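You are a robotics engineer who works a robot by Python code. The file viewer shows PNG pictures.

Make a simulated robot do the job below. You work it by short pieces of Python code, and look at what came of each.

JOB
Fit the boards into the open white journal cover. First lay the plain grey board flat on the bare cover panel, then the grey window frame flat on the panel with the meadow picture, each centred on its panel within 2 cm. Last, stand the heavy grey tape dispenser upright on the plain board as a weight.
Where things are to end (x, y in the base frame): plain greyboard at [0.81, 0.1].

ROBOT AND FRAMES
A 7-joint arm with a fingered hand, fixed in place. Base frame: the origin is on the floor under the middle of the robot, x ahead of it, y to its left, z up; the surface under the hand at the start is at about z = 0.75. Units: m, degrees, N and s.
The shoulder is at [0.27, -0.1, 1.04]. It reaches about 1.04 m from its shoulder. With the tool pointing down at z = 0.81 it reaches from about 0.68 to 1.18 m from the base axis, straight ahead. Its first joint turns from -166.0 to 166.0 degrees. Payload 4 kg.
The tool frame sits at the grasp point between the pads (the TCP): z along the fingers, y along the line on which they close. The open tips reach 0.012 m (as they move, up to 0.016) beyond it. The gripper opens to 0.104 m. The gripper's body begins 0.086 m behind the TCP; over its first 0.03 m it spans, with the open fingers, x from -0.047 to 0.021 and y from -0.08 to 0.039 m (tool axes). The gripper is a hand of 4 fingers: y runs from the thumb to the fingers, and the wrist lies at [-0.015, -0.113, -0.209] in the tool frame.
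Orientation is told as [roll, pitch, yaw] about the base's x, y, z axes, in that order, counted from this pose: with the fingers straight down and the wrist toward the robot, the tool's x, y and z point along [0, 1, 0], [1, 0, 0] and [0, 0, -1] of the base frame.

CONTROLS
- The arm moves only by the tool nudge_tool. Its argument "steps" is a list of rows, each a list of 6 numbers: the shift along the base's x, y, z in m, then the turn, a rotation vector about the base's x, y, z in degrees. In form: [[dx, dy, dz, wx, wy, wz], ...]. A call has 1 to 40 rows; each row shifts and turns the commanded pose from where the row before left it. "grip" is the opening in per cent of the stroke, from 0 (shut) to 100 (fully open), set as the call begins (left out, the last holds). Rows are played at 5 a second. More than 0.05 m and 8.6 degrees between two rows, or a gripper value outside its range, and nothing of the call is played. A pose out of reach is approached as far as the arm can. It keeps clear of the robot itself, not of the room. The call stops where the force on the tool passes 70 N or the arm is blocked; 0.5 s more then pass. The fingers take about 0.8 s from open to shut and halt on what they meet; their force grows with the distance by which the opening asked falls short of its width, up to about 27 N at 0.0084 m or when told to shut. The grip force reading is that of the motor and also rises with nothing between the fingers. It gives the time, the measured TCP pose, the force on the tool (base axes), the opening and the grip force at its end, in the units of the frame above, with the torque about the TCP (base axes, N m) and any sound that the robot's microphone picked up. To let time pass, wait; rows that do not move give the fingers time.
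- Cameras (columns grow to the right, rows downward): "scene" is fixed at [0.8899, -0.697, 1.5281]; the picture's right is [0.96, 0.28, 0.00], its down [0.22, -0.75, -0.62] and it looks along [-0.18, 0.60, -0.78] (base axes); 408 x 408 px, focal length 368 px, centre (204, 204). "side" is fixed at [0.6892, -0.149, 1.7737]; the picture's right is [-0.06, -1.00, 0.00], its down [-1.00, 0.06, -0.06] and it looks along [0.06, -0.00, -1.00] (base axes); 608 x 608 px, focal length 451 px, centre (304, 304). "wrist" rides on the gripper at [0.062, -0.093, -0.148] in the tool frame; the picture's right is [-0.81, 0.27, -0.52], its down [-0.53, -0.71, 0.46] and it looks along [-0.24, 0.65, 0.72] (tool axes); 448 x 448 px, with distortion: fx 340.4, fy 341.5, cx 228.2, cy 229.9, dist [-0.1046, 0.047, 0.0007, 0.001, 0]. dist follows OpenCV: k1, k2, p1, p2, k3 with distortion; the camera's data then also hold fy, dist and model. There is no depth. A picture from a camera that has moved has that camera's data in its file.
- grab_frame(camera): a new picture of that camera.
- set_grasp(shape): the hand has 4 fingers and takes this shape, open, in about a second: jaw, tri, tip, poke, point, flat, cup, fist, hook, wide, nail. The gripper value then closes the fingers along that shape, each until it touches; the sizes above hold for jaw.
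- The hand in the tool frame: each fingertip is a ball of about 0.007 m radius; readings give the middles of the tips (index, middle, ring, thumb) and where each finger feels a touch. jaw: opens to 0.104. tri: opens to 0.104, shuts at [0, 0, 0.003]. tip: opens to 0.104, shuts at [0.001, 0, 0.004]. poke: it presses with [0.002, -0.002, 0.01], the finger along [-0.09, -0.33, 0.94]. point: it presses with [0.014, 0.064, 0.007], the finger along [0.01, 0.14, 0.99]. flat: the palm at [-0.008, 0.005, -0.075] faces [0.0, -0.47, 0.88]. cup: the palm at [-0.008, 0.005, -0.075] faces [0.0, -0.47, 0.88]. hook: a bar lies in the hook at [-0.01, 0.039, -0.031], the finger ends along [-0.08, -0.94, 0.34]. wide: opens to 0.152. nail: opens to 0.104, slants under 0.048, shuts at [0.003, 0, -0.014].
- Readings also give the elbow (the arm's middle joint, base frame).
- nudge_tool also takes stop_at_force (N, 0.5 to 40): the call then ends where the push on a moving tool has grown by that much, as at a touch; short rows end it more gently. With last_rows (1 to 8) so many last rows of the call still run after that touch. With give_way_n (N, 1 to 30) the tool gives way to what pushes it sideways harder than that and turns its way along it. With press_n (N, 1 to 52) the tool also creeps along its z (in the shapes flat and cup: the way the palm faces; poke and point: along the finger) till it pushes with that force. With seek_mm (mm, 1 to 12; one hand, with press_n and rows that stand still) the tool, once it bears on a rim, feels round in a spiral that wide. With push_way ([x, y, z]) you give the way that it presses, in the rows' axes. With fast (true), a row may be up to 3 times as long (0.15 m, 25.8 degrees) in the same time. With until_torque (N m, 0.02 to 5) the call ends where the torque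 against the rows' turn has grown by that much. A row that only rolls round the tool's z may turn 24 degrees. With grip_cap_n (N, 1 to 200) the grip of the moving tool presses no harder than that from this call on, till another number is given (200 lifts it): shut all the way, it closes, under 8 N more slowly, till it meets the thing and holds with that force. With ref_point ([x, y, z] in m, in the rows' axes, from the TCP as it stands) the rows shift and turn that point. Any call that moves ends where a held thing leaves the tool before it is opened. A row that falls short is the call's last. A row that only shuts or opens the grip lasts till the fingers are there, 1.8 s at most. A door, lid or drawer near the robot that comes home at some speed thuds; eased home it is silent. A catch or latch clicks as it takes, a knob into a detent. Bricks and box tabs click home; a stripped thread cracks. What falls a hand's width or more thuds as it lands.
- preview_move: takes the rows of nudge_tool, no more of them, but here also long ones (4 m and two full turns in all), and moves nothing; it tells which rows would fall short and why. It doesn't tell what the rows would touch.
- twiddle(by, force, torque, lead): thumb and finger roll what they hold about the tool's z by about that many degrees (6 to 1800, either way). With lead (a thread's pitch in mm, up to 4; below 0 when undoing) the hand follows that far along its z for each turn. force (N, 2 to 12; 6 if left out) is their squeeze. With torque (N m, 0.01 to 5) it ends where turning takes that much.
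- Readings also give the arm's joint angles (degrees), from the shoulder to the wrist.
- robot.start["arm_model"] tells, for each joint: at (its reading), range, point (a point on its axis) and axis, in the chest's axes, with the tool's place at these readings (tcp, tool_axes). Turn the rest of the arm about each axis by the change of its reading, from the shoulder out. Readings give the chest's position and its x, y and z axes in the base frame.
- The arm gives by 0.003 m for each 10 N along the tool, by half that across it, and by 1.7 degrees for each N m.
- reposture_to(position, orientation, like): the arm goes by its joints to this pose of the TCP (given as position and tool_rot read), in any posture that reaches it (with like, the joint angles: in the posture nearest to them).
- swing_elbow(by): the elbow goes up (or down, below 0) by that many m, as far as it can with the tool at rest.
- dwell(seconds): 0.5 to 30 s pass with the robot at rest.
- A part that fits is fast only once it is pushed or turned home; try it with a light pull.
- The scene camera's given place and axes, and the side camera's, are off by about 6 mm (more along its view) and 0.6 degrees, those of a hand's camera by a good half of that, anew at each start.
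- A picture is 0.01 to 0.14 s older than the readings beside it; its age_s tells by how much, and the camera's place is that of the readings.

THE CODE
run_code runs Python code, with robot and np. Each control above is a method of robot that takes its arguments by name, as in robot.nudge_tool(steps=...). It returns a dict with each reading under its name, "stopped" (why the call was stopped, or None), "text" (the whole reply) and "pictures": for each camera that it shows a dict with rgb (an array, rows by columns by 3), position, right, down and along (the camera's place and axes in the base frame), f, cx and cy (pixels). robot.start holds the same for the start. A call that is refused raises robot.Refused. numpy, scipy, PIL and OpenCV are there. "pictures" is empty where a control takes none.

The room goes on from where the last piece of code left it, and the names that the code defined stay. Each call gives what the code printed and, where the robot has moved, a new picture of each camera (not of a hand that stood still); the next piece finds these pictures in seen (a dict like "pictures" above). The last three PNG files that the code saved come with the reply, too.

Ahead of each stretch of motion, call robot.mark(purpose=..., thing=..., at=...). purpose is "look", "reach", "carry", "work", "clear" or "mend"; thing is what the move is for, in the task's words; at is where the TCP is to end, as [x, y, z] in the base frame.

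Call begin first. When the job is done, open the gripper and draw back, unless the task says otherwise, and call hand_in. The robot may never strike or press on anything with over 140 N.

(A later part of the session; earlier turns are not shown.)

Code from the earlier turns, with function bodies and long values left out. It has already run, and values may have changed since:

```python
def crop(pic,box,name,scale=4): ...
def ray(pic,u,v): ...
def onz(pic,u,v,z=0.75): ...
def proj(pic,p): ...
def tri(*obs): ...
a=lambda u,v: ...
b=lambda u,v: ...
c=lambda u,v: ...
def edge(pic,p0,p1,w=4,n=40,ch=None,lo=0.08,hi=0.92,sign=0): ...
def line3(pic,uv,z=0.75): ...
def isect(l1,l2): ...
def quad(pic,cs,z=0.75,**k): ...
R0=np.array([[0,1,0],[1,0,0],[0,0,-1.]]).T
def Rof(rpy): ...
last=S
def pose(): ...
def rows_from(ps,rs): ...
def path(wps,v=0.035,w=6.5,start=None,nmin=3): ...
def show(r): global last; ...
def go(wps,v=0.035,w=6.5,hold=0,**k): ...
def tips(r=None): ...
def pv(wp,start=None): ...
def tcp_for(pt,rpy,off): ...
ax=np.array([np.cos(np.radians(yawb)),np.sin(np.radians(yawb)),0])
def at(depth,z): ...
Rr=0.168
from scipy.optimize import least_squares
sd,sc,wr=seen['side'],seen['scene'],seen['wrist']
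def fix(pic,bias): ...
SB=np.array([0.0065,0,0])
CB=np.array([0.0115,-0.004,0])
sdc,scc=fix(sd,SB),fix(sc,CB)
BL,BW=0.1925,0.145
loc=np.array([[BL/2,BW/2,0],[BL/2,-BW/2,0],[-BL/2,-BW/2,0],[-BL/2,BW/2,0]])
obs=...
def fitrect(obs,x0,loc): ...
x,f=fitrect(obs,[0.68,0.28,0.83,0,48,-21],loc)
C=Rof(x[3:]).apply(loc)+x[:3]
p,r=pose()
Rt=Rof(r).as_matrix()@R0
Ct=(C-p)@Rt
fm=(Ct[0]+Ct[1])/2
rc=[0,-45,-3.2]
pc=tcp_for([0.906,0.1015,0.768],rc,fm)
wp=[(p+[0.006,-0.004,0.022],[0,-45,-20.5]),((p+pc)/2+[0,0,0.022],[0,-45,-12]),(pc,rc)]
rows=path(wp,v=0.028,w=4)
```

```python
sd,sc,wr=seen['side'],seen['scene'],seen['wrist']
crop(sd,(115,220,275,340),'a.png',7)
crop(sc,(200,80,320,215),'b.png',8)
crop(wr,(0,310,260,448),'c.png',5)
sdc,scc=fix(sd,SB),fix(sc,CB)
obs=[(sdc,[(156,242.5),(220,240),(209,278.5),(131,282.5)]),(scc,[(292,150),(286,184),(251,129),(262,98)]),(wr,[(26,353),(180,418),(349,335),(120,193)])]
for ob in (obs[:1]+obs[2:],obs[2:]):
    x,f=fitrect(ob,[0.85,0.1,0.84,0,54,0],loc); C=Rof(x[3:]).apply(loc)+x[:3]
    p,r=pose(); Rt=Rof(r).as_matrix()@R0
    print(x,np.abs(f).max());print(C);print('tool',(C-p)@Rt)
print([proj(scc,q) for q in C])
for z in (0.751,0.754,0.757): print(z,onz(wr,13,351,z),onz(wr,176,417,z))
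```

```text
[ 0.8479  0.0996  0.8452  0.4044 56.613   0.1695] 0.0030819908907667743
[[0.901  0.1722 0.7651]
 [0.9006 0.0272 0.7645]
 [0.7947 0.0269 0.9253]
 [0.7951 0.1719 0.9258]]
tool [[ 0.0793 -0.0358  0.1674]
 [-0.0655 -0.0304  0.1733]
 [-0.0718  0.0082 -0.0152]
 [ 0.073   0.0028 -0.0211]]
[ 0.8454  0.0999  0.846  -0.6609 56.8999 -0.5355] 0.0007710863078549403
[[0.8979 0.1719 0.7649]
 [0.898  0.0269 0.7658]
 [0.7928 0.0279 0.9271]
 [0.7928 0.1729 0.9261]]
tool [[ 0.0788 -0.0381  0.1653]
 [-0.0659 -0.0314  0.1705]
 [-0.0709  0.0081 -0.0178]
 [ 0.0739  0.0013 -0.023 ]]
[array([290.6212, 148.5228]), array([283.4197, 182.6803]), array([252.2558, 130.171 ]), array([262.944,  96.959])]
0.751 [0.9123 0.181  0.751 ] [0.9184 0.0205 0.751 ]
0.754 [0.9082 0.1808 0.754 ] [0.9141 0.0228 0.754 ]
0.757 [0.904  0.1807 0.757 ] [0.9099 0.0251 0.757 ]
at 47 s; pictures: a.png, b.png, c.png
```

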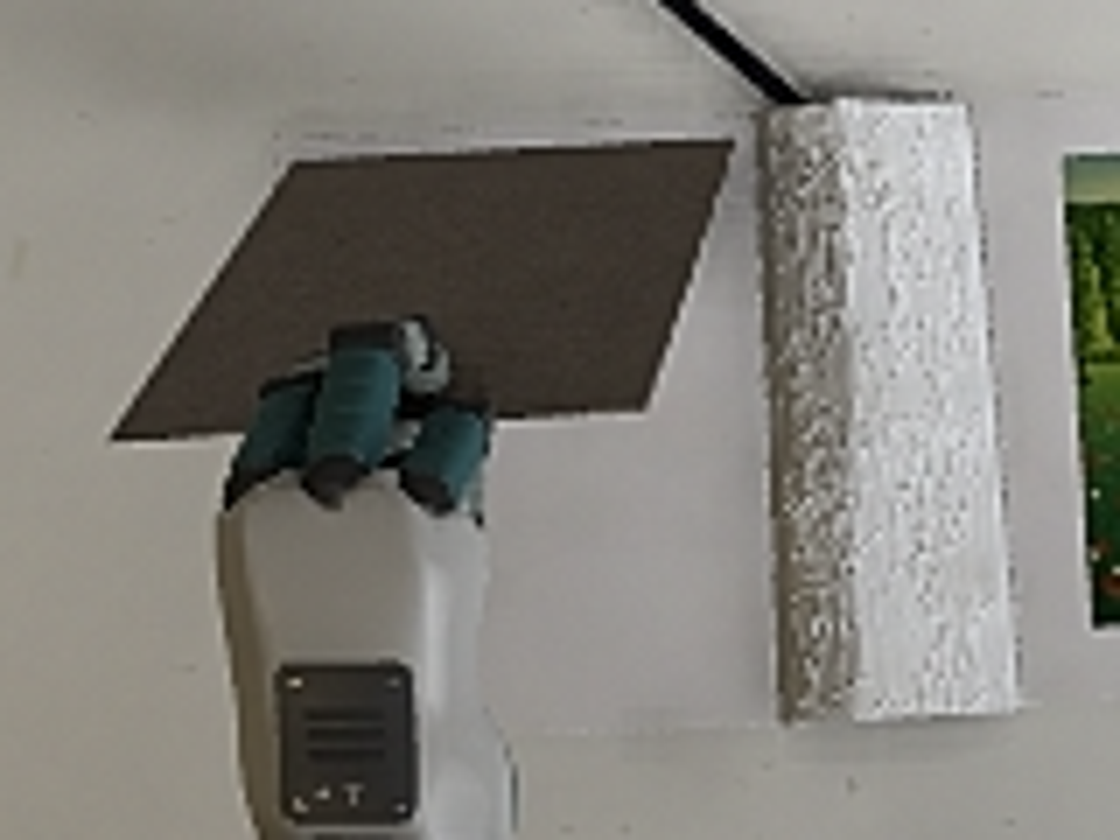

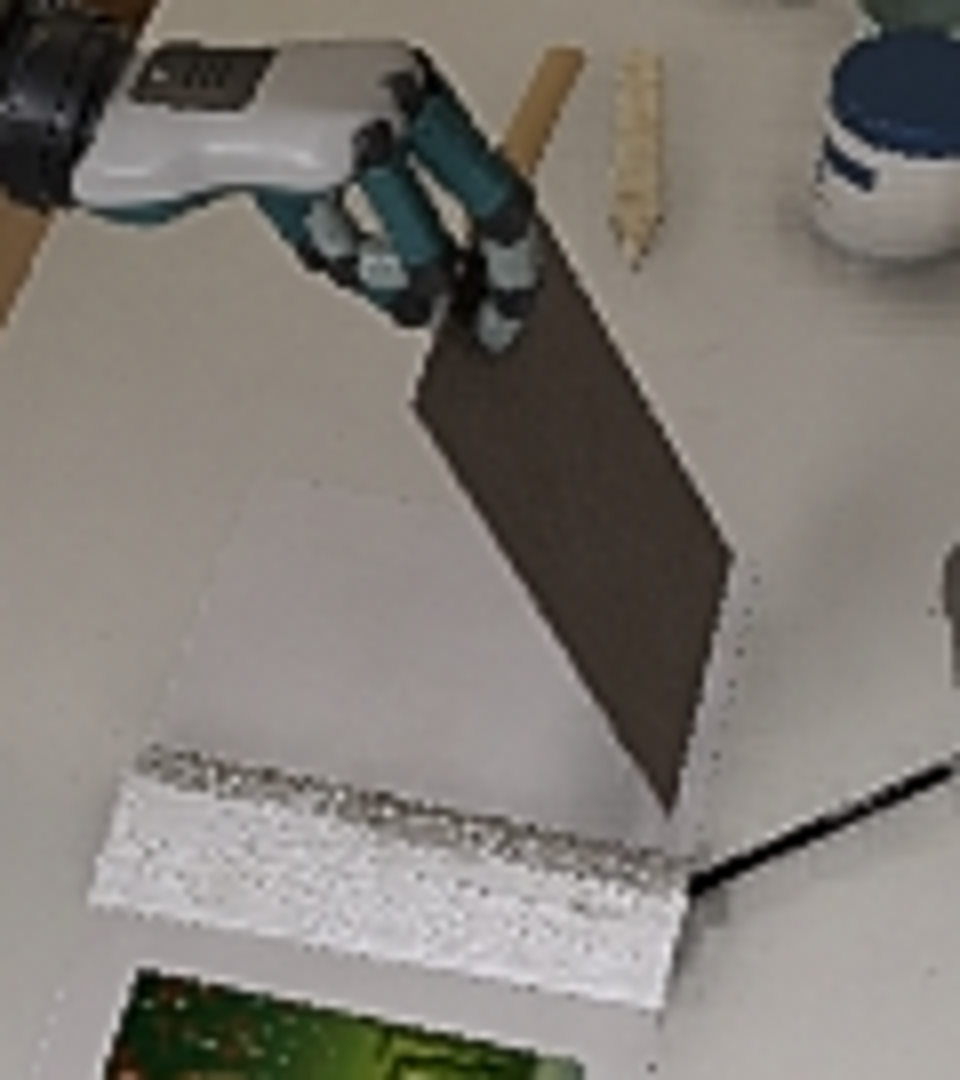

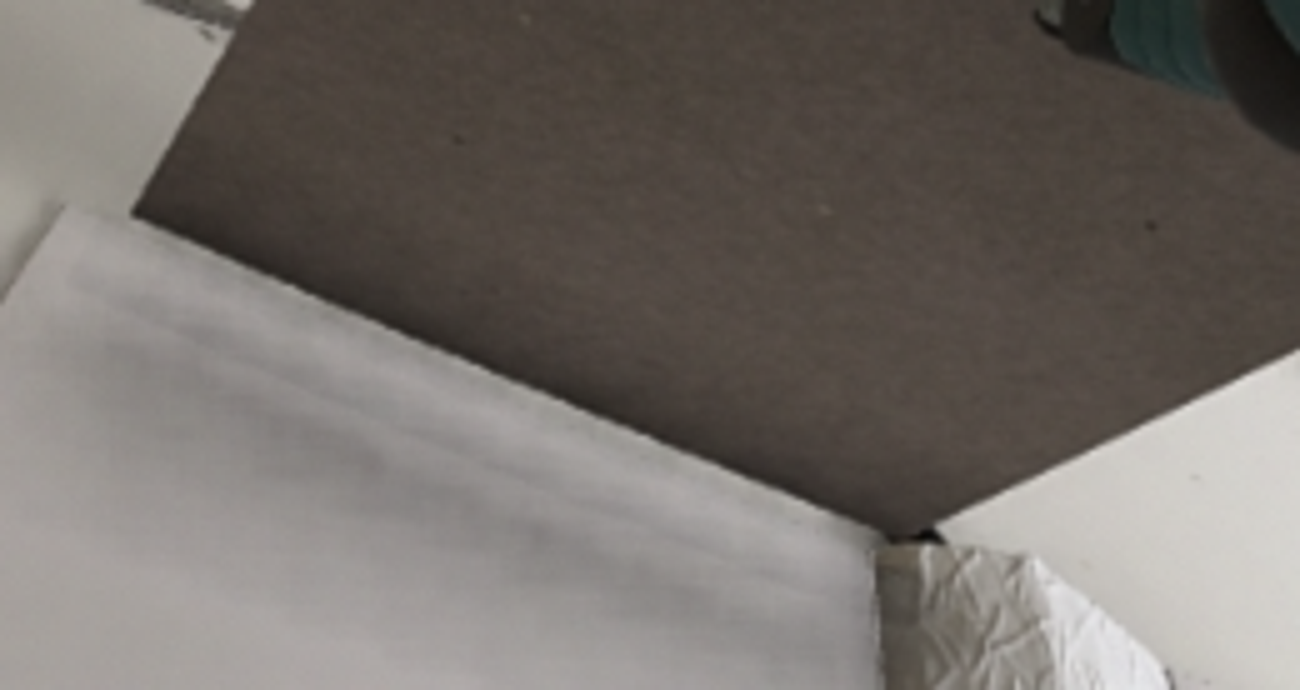

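```python
p,r=pose(); rc=[0,-45,-3.6]
piv=np.array([0.906,p[1]+0.0045,0.7535])
wp=[(p+[0.006,0.004,-0.011],rc)]
for t,Rr in ((46,0.173),(35,0.172),(24,0.171),(15,0.170),(10,0.170)):
    t=np.radians(t); wp.append((piv+[-Rr*np.cos(t),0.0005,Rr*np.sin(t)],rc))
rows=path(wp,v=0.012)
print(wp[-1],robot.preview_move(steps=rows)['text'])
robot.mark(purpose='carry',thing='plain grey board',at=wp[-1][0].round(3).tolist())
show(robot.nudge_tool(steps=rows,grip_cap_n=5))
print(tips())
```

```text
(array([0.7386, 0.1033, 0.783 ]), [0, -45, -3.6]) every row is in reach
fingertips at the last pose, as now bent (base frame): [[0.745, 0.113, 0.784], [0.745, 0.095, 0.785], [0.688, 0.082, 0.827], [0.735, 0.105, 0.777]]
t: 50.9
position: [0.7389, 0.105, 0.7833]
tool_rot: [0.0, -45.5, -3.5]
force: [-0.7, -0.1, 1.9]
ft_torque: [0.0, -0.29, 0.0]
width: 0.0023
grasp_force: 5.0
shape: tri
fingertips: [[0.0094, 0.0059, 0.0033], [-0.0091, 0.0077, 0.0042], [-0.0264, -0.0044, -0.0638], [0.0005, -0.0136, 0.0034]]
touch: [[0.0087, 0.0026, 0.0069], [-0.0057, 0.0066, 0.0118], -, [0.002, -0.0141, -0.0129]]
joint angles: [-16.4, 63.7, 23.3, 137.8, -146.7, 109.9, 172.8]
elbow: [0.645, 0.0249, 1.1944]
joints allow a turn about the tool's z of: [10.0, -30.0]
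chest position: [0.2717, 0.0002, 1.0382]
chest axes: [[1.0, 0.0, -0.0017], [0.0, 1.0, 0.0002], [0.0017, -0.0002, 1.0]]
[[0.746  0.114  0.7852]
 [0.7467 0.0954 0.7858]
 [0.6888 0.0816 0.8249]
 [0.7318 0.1059 0.7712]]
at 51 s; pictures: scene, wrist, side
```

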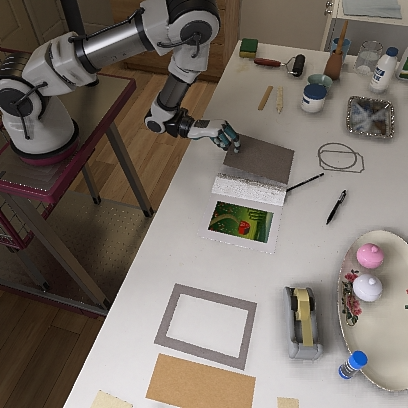

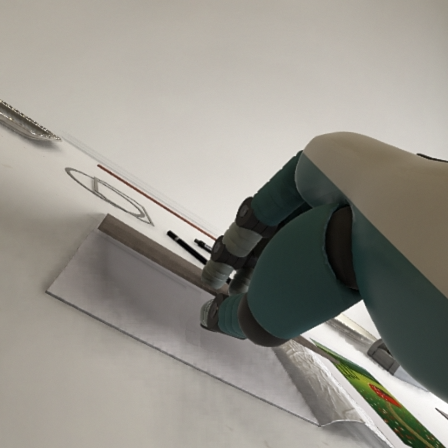

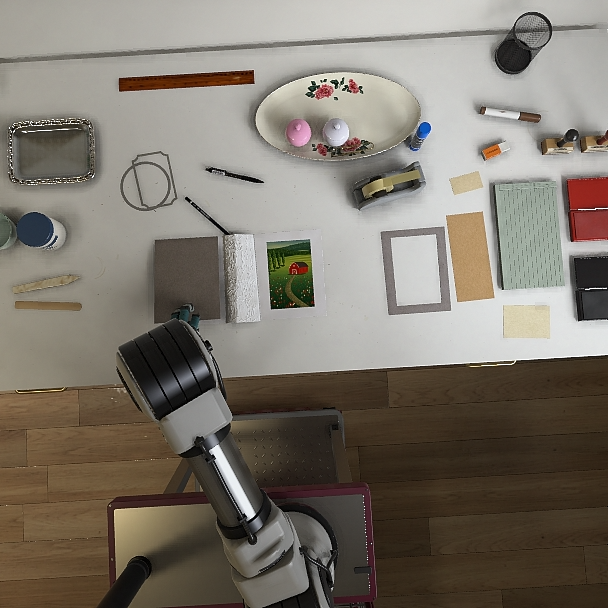

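```python
sd,sc,wr=seen['side'],seen['scene'],seen['wrist']
crop(sd,(135,220,275,340),'a.png',8)
crop(sc,(190,110,320,215),'b.png',8)
sdc,scc=fix(sd,SB),fix(sc,CB)
print('far',line3(sdc,edge(sd,(154,239.5),(217,237),w=2),0.754))
print(onz(sdc,154,239.5,.754),onz(sdc,217.5,237,.754),onz(sdc,220,318,.783),onz(sdc,153,321,.783))
T=tips(); thb=[0.0005,-0.022,0.003]
wp=[(tcp_for([0.722,0.106,0.764],[0,-40,-3.5],thb),[0,-40,-3.5]),(tcp_for([0.708,0.106,0.762],[0,-32,-3.5],thb),[0,-32,-3.5]),(tcp_for([0.694,0.106,0.763],[0,-24,-3.5],thb),[0,-24,-3.5])]
print(wp);print(robot.preview_move(steps=path(wp,v=0.007,w=4))['text'])
```

```text
far (array([0.9126, 0.1093]), array([-0.0001, -1.    ]), np.float64(0.00030083886437777145))
[0.9135 0.1813 0.754 ] [0.911  0.0361 0.754 ] [0.7243 0.0335 0.783 ] [0.7262 0.1808 0.783 ]
[(array([0.7369, 0.1046, 0.7804]), [0, -40, -3.5]), (array([0.725 , 0.1045, 0.7762]), [0, -32, -3.5]), (array([0.7128, 0.1043, 0.7747]), [0, -24, -3.5])]
every row is in reach
fingertips at the last pose, as now bent (base frame): [[0.72, 0.113, 0.773], [0.721, 0.095, 0.774], [0.681, 0.08, 0.831], [0.703, 0.106, 0.765]]
at 51 s; pictures: scene, wrist, side, a.png, b.png
```

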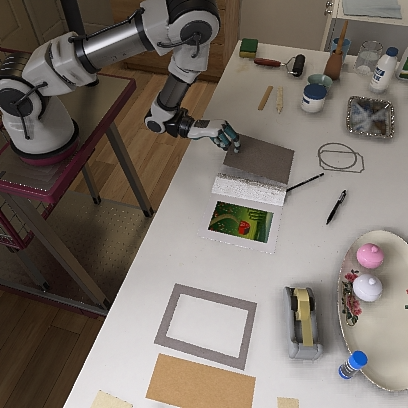

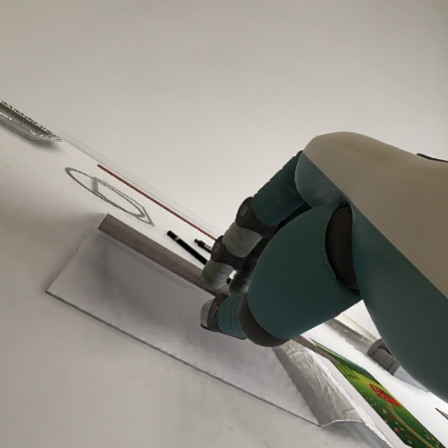

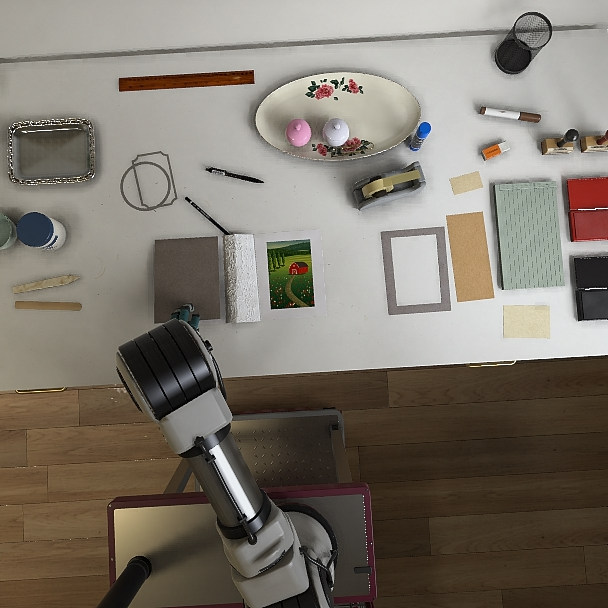

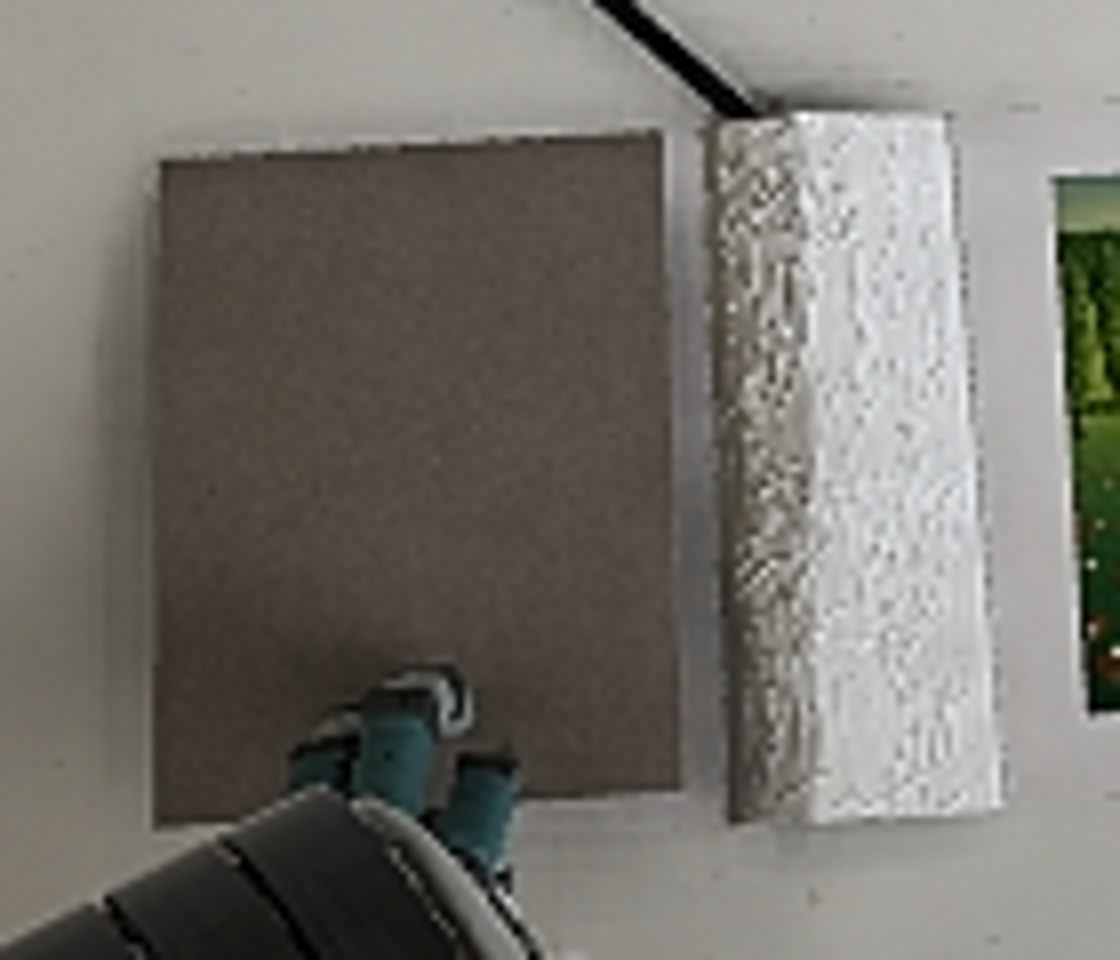

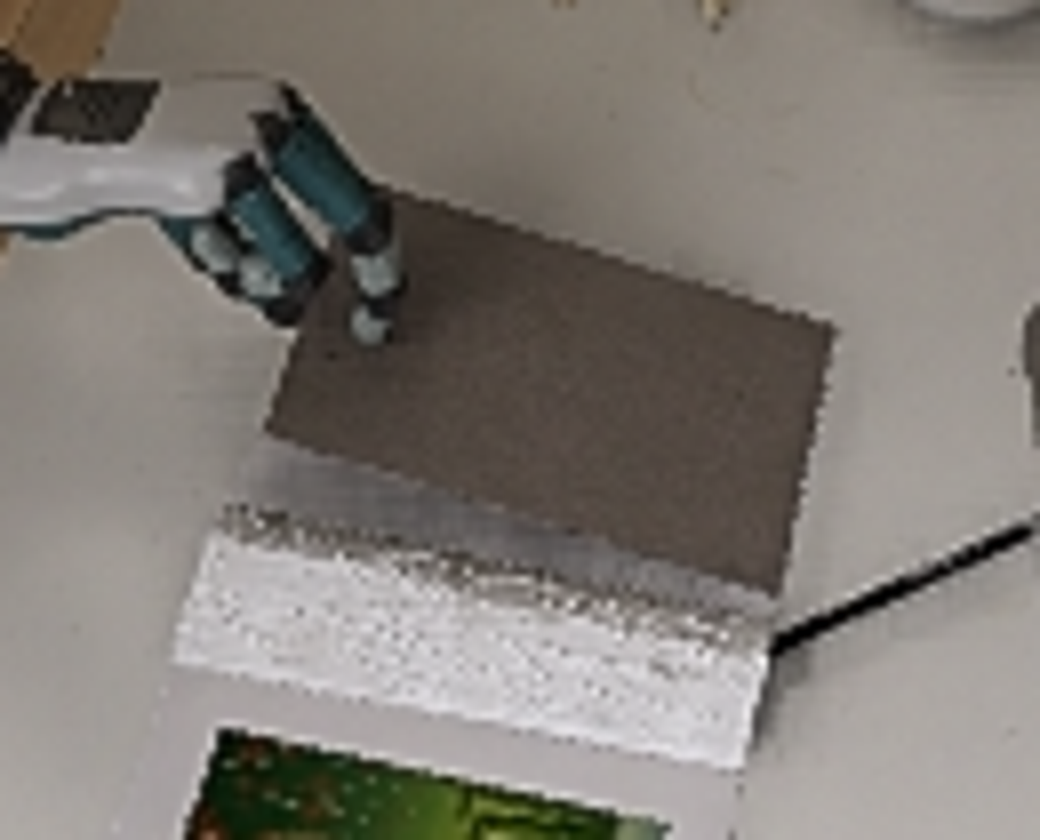

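```python
wp=[(tcp_for([0.722,0.104,0.7655],[0,-40,-3.5],thb),[0,-40,-3.5]),(tcp_for([0.708,0.104,0.763],[0,-32,-3.5],thb),[0,-32,-3.5]),(tcp_for([0.696,0.104,0.763],[0,-24,-3.5],thb),[0,-24,-3.5])]
up=(np.array([0.705,0.10,0.805]),[0,-15,-3.5])
robot.mark(purpose='clear',thing='plain grey board',at=up[0].round(3).tolist())
rows=[[0]*6]+path(wp,v=0.006,w=3.5)[:-1]
e=pose()[0]+np.array(rows)[:,:3].sum(0)
rows+=path([up],v=0.015,w=4,start=(e,[0,-25,-3.5]))
show(robot.nudge_tool(steps=rows,grip=30))
print(tips())
sd=robot.grab_frame(camera='side')['pictures']['side'];sc=robot.grab_frame(camera='scene')['pictures']['scene']
crop(sd,(135,220,275,340),'a.png',8)
crop(sc,(190,110,320,215),'b.png',8)
```

```text
t: 55.0
position: [0.705, 0.0994, 0.805]
tool_rot: [0.1, -14.5, -3.6]
force: [0.7, 0.1, -0.5]
ft_torque: [0.0, -0.01, 0.0]
width: 0.032
grasp_force: 0.0
shape: tri
fingertips: [[0.0089, 0.0228, 0.0045], [-0.0087, 0.0235, 0.0038], [-0.0247, -0.0075, -0.0557], [0.001, -0.0242, 0.0031]]
joint angles: [-0.4, 45.5, 39.6, 142.1, -134.0, 69.5, 156.5]
elbow: [0.593, -0.0719, 1.3168]
joints allow a turn about the tool's z of: [40.0, -230.0]
chest position: [0.2717, 0.0, 1.0381]
chest axes: [[1.0, 0.0, -0.0018], [0.0, 1.0, 0.0004], [0.0018, -0.0004, 1.0]]
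[[0.7287 0.1068 0.8064]
 [0.7281 0.0892 0.8072]
 [0.6823 0.076  0.857 ]
 [0.6825 0.1018 0.7959]]
at 55 s; pictures: scene, wrist, side, a.png, b.png
```

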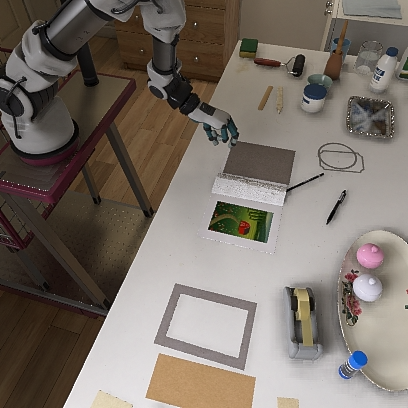

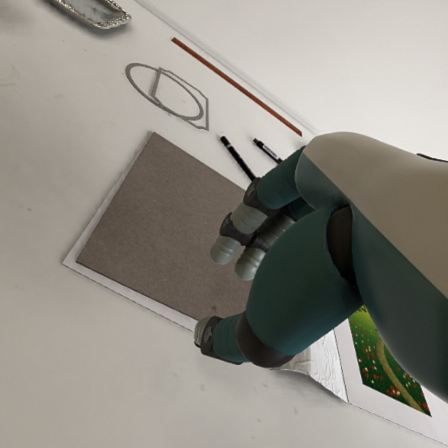

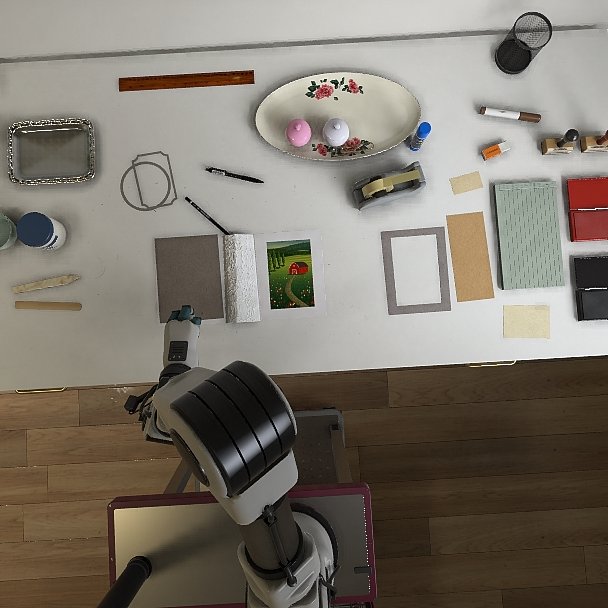

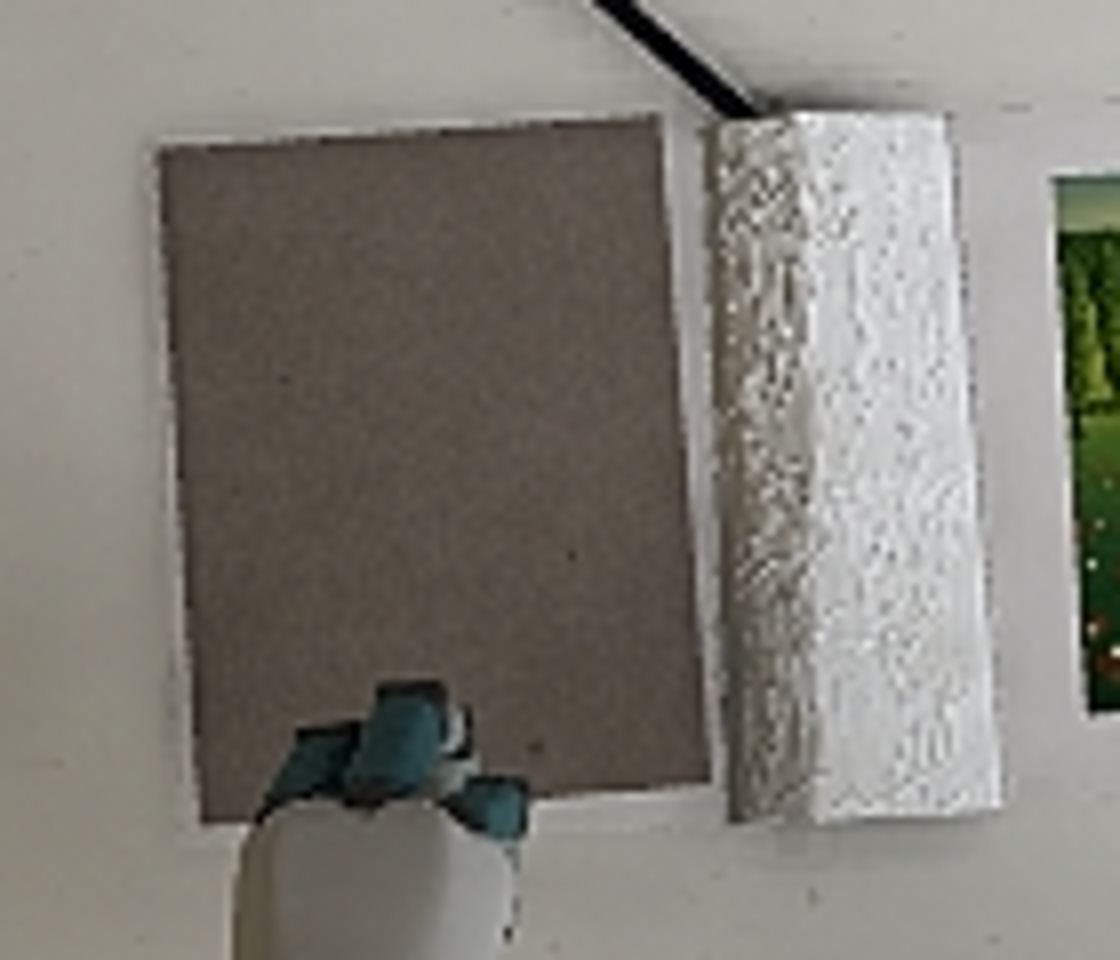

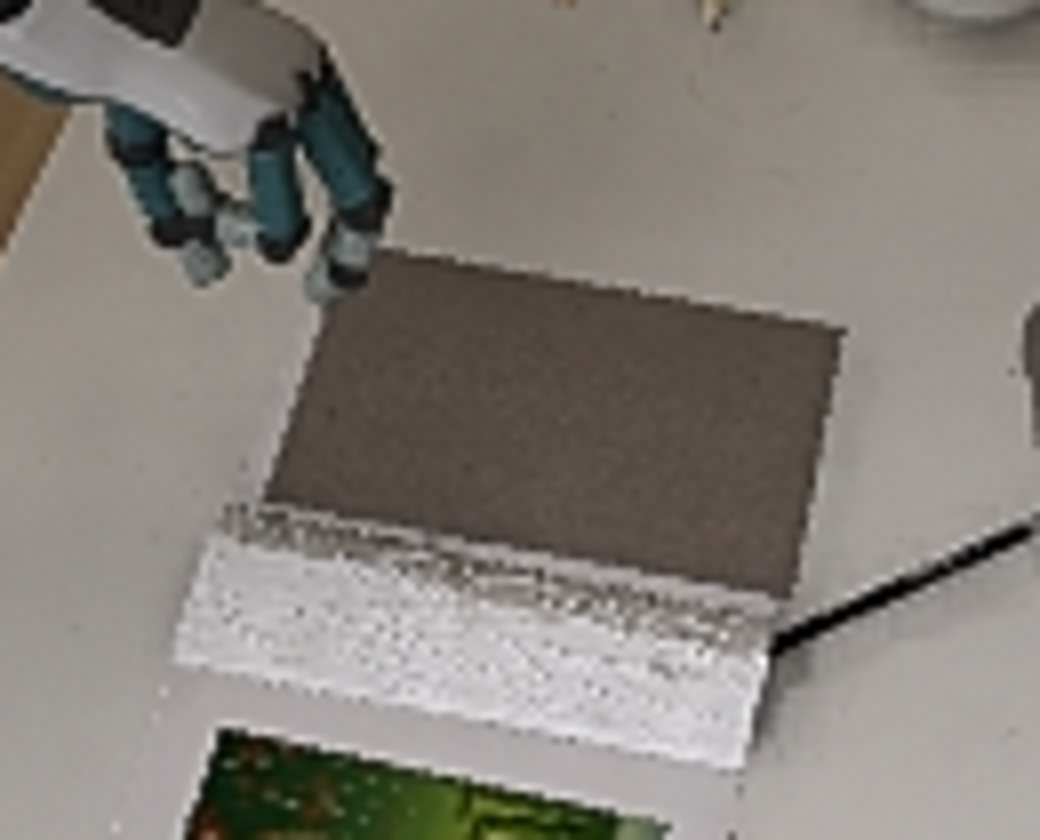

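```python
sdc,scc=fix(sd,SB),fix(sc,CB)
quad(sdc,[(155,239),(217.5,234.3),(224,317.6),(160.3,323.2)],0.755,w=2)
wr=last['pictures'].get('wrist') or seen['wrist']
print('wrist board',onz(wr,153,131,.755),onz(wr,76,262,.755),'cover corner',onz(wr,61,263,.7535))
tgt=np.array([0.722,-0.4145,0.775])
wp=[([0.712,0.0,0.82],[0,-10,-2]),([0.72,-0.33,0.81],[0,-1,0.5]),(tgt,[0,0,0.9])]
rows=path(wp,v=0.045)
print(robot.preview_move(steps=rows+[[0,0,-0.02,0,0,0],[0,0,0.04,0,0,0],[0,0.288,0,0,0,0],[0,0,-0.04,0,0,0]])['text'])
```

```text
corners [[0.9154, 0.1796], [0.917, 0.0356], [0.7239, 0.0297], [0.7248, 0.1749]] 
  centre [0.8203 0.105 ] angles [np.float64(0.62), np.float64(1.75), np.float64(-0.36), np.float64(1.41)] sides [0.1441, 0.1932, 0.1452, 0.1907] res [0.0003, 0.0003, 0.0009, 0.0003]
wrist board [0.9149 0.1814 0.755 ] [0.72   0.1753 0.755 ] cover corner [0.7156 0.1823 0.7535]
would fall short: row 4, 5 (row 4: joint 4 at its end (1 is at the shoulder); short by 0.022 m and 1.0 degrees; another posture of the arm reaches the last pose)
fingertips at the last pose, as now bent (base frame): [[0.745, -0.117, 0.751], [0.745, -0.135, 0.751], [0.716, -0.152, 0.811], [0.698, -0.126, 0.752]]
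at 55 s; pictures: scene, wrist, side
```

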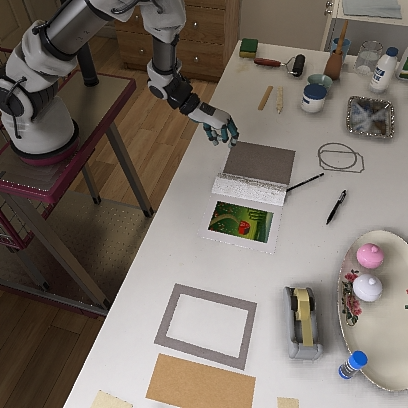

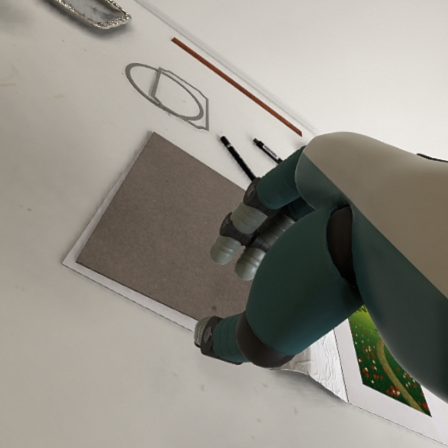

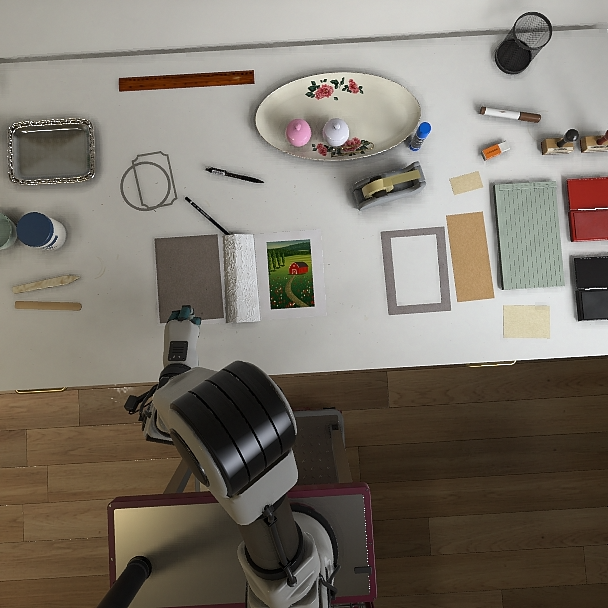

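```python
tgt=np.array([0.897,-0.412,0.778])
wp=[([0.78,0.0,0.825],[0,-10,-2]),([0.88,-0.30,0.815],[0,-1,0.5]),(tgt,[0,0,0.9])]
rows=path(wp,v=0.045)
t=robot.preview_move(steps=rows+[[0,0,-0.022,0,0,0],[0,0,0.04,0,0,0],[0.006,0.286,0,0,0,0],[0,0,-0.04,0,0,0]])['text'];print(t)
if t.startswith('every'):
    robot.mark(purpose='reach',thing='grey window frame',at=[0.897,-0.412,0.755])
    show(robot.set_grasp(shape='nail'))
    go(wp,v=0.045,grip=30)
    print(tips())
```

```text
every row is in reach
fingertips at the last pose, as now bent (base frame): [[0.926, -0.116, 0.752], [0.926, -0.134, 0.752], [0.896, -0.151, 0.812], [0.879, -0.125, 0.753]]
t: 55.9
position: [0.7051, 0.0994, 0.805]
tool_rot: [0.1, -14.6, -3.6]
force: [-0.2, -0.3, 0.1]
ft_torque: [-0.01, 0.0, -0.02]
width: 0.1003
grasp_force: 0.0
shape: nail
fingertips: [[0.0008, 0.0539, 0.0038], [-0.0094, -0.0025, -0.0432], [-0.0247, -0.0075, -0.0557], [-0.0001, -0.059, 0.0014]]
joint angles: [-0.4, 45.5, 39.6, 142.1, -134.0, 69.5, 156.5]
elbow: [0.593, -0.0719, 1.3168]
chest position: [0.2717, -0.0001, 1.0381]
chest axes: [[1.0, 0.0, -0.0018], [0.0, 1.0, 0.0004], [0.0018, -0.0004, 1.0]]
t: 60.0
position: [0.8975, -0.4115, 0.7789]
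tool_rot: [0.1, -0.2, 0.8]
force: [0.2, 0.6, -0.1]
ft_torque: [0.02, -0.02, 0.01]
width: 0.0318
grasp_force: 0.1
shape: nail
fingertips: [[0.0024, 0.0231, -0.0136], [-0.0088, -0.0045, -0.0467], [-0.0246, -0.0075, -0.0551], [0.0017, -0.0239, -0.0144]]
joint angles: [48.2, 54.0, 23.2, 93.2, -141.0, -6.8, 102.5]
elbow: [0.5249, -0.3643, 1.2603]
joints allow a turn about the tool's z of: [180.0, -110.0]
chest position: [0.2722, -0.0015, 1.0391]
chest axes: [[1.0, -0.0001, -0.0019], [0.0001, 1.0, 0.0018], [0.0019, -0.0018, 1.0]]
[[ 0.9205 -0.4088  0.7926]
 [ 0.893  -0.4204  0.8256]
 [ 0.8902 -0.4363  0.8339]
 [ 0.8735 -0.4102  0.7932]]
at 60 s; pictures: scene, wrist, side
```

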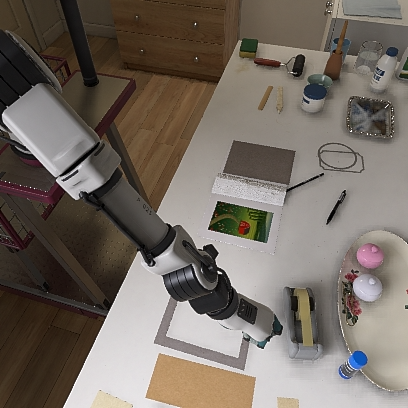

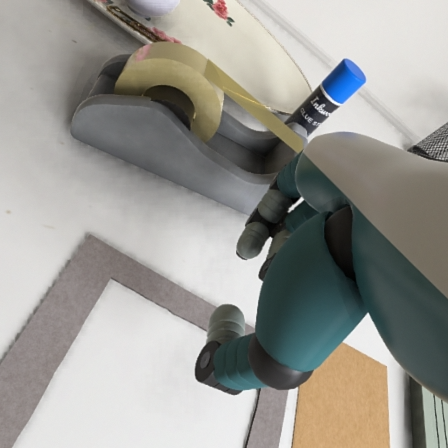

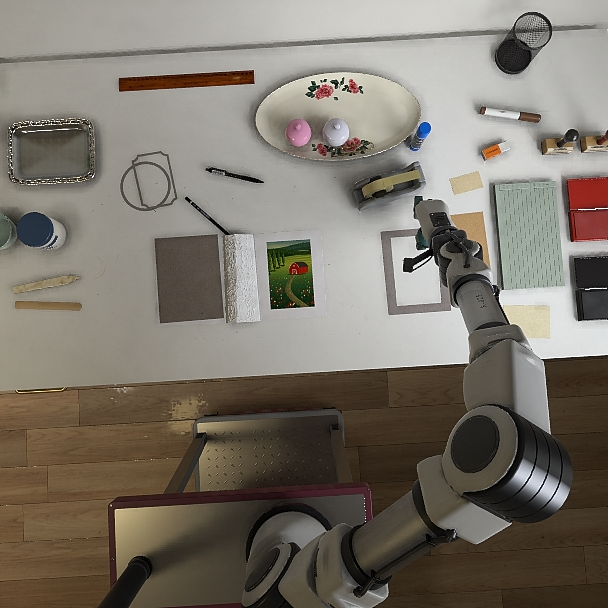

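```python
sd,sc,wr=seen['side'],seen['scene'],seen['wrist']; WD=wr
T=tips(); print('tips in wrist',[proj(wr,t) for t in T])
print('outer far',line3(wr,edge(wr,(90,233),(210,304),w=3),0.7515))
print('inner far',line3(wr,edge(wr,(112,278),(205,331),w=3),0.7515))
print('outer left',line3(wr,edge(wr,(88,233),(2,358),w=3),0.7515))
print('inner left',line3(wr,edge(wr,(110,279),(15,445),w=3),0.7515))
print('inner right',line3(wr,edge(wr,(258,392),(246,446),w=3),0.7515))
print('outer right',line3(wr,edge(wr,(287,394),(279,446),w=3),0.7515))
crop(wr,(170,190,310,400),'a.png',6)
crop(wr,(50,20,330,240),'b.png',4)
crop(sd,(340,150,480,320),'c.png',7)
print([proj(sd,t) for t in T],[proj(sc,t) for t in T])
```

```text
tips in wrist [array([248.2409, 249.703 ]), array([296.0794, 279.3838]), array([335.8061, 296.2952]), array([226.1746, 326.4642])]
outer far (array([ 0.9023, -0.3729]), array([ 0.0249, -0.9997]), np.float64(4.455755129622623e-05))
inner far (array([ 0.8853, -0.3846]), array([ 0.017 , -0.9999]), np.float64(0.00011797862260590665))
outer left (array([ 0.8603, -0.3327]), array([-0.9994, -0.0357]), np.float64(0.00015633963344956423))
inner left (array([ 0.8393, -0.3565]), array([-0.9997, -0.025 ]), np.float64(0.00012794197807897956))
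inner right (array([ 0.8524, -0.4624]), array([-0.9987, -0.0515]), np.float64(0.0003208864804201298))
outer right (array([ 0.8614, -0.4828]), array([-0.9999, -0.0145]), np.float64(5.744996311173981e-05))
[array([415.5041, 220.4949]), array([425.7233, 229.0976]), array([434.3799, 229.0789]), array([417.7488, 241.4347])] [array([258.7229, 328.1544]), array([245.534 , 323.7687]), array([242.6917, 329.6233]), array([235.8466, 322.2482])]
at 60 s; pictures: a.png, b.png, c.png
```

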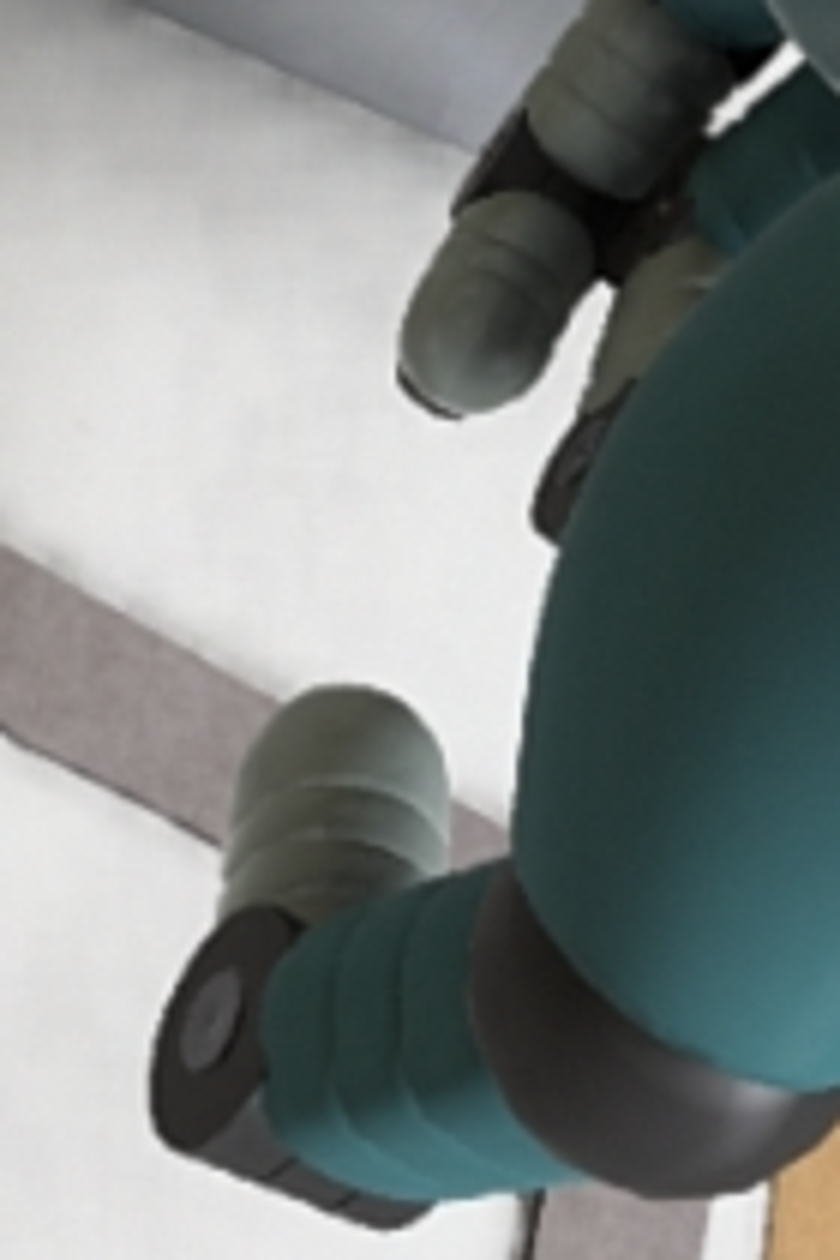

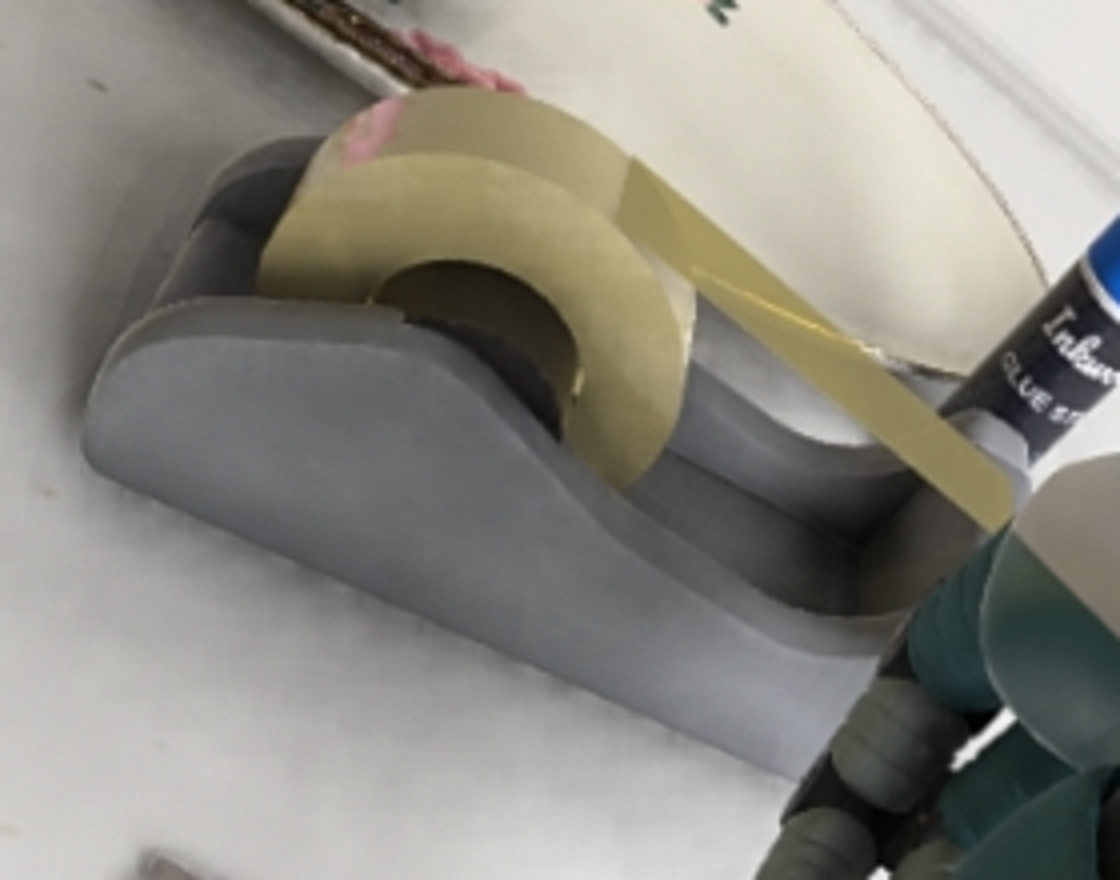

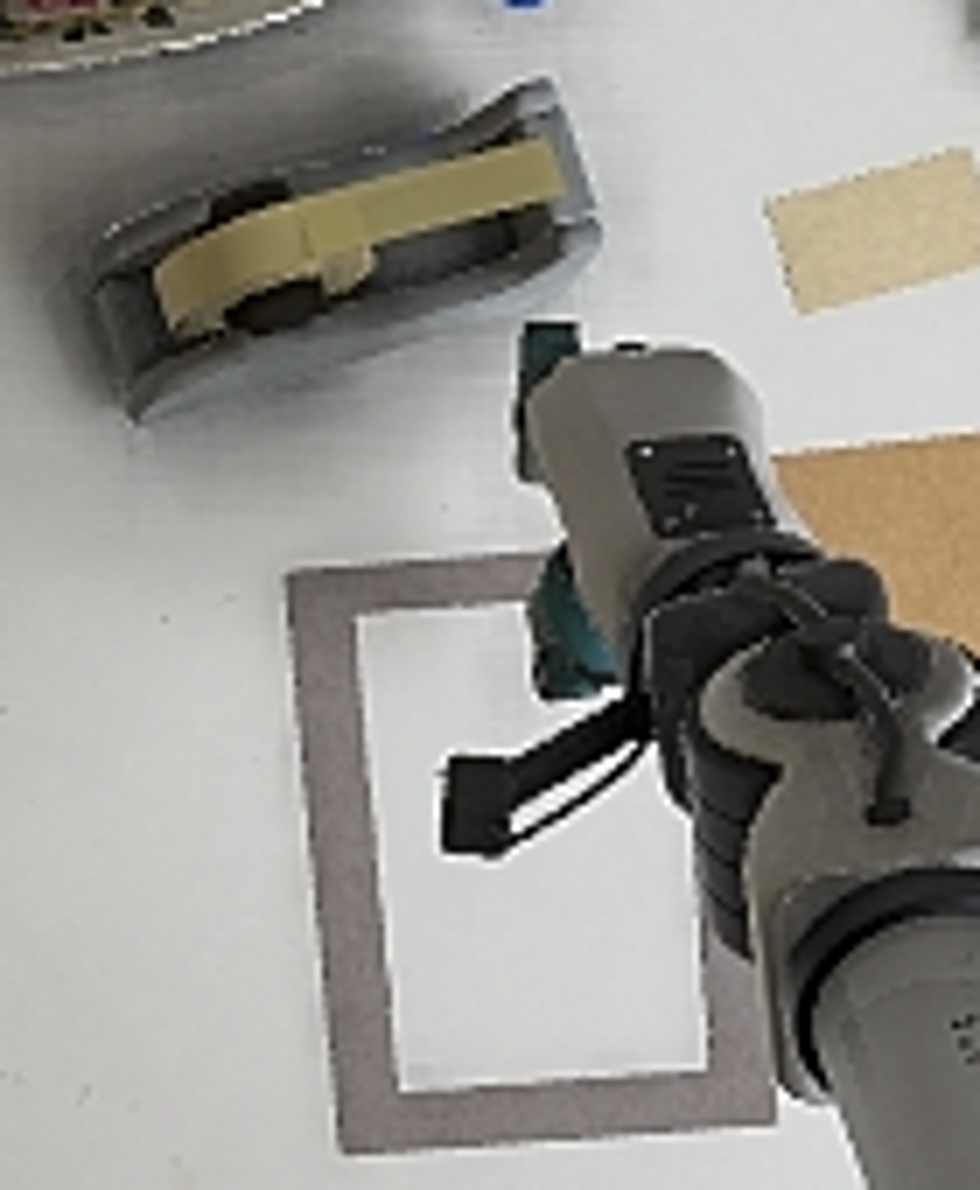

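```python
go([([0.8945,-0.412,0.7465],[0,0,1.2])],v=0.014)
show(robot.nudge_tool(steps=[[0]*6]*4,press_n=3))
print(tips())
WN=last['pictures'].get('wrist')
if last['force'][2]>1.5 and last['position'][2]<0.746:
    show(robot.nudge_tool(steps=[[0]*6]*6,press_n=3,grip=0,grip_cap_n=5))
    print(tips())
```

```text
t: 61.4
position: [0.8935, -0.4133, 0.7464]
tool_rot: [0.0, 0.4, 1.2]
force: [-1.0, -0.5, -0.3]
ft_torque: [-0.02, 0.02, 0.01]
width: 0.0318
grasp_force: 0.1
shape: nail
fingertips: [[0.0024, 0.0231, -0.0136], [-0.0088, -0.0045, -0.0467], [-0.0246, -0.0075, -0.0551], [0.0017, -0.0239, -0.0144]]
joint angles: [49.3, 57.6, 24.5, 92.5, -140.8, -4.8, 99.5]
elbow: [0.5309, -0.3765, 1.2378]
joints allow a turn about the tool's z of: [180.0, -110.0]
chest position: [0.2722, -0.0016, 1.0391]
chest axes: [[1.0, 0.0001, -0.0018], [0.0, 1.0, 0.0019], [0.0018, -0.0019, 1.0]]
t: 62.7
position: [0.8944, -0.4135, 0.7424]
tool_rot: [0.0, 0.2, 1.2]
force: [-0.3, 0.1, 2.4]
mean force: [0.02, -0.2, 1.28]
ft_torque: [0.04, -0.03, 0.0]
width: 0.0319
grasp_force: 0.1
shape: nail
fingertips: [[0.0021, 0.0219, -0.0149], [-0.0088, -0.0045, -0.0467], [-0.0246, -0.0075, -0.0551], [0.0017, -0.0239, -0.0144]]
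touch: [[0.0055, 0.0176, -0.0075], -, -, -]
joint angles: [49.5, 58.2, 24.8, 92.2, -140.7, -4.4, 99.1]
elbow: [0.5276, -0.3763, 1.2329]
joints allow a turn about the tool's z of: [180.0, -110.0]
chest position: [0.2721, -0.0015, 1.0391]
chest axes: [[1.0, 0.0, -0.0018], [0.0, 1.0, 0.0019], [0.0018, -0.0019, 1.0]]
[[ 0.9163 -0.4109  0.7572]
 [ 0.8902 -0.4224  0.7891]
 [ 0.8876 -0.4382  0.7975]
 [ 0.8705 -0.4123  0.7569]]
t: 65.0
position: [0.8934, -0.4124, 0.744]
tool_rot: [0.0, 0.3, 1.3]
force: [-1.5, 0.1, 4.4]
mean force: [0.13, 0.26, 3.72]
ft_torque: [0.02, 0.01, 0.03]
width: 0.0114
grasp_force: 4.7
shape: nail
fingertips: [[0.0042, 0.0081, -0.0137], [-0.0094, -0.0028, -0.0529], [-0.025, -0.0071, -0.0608], [0.0015, -0.0195, -0.015]]
touch: [[0.0011, 0.0052, -0.0077], -, -, [-0.0021, -0.014, -0.0072]]
joint angles: [49.5, 58.0, 24.7, 92.4, -140.7, -4.6, 99.1]
elbow: [0.529, -0.377, 1.236]
joints allow a turn about the tool's z of: [180.0, -110.0]
chest position: [0.272, -0.0014, 1.0392]
chest axes: [[1.0, 0.0, -0.0017], [0.0, 1.0, 0.0018], [0.0017, -0.0018, 1.0]]
[[ 0.9015 -0.408   0.7577]
 [ 0.8911 -0.4219  0.7969]
 [ 0.8872 -0.4375  0.8048]
 [ 0.8739 -0.4113  0.7591]]
at 65 s; pictures: scene, wrist, side
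```

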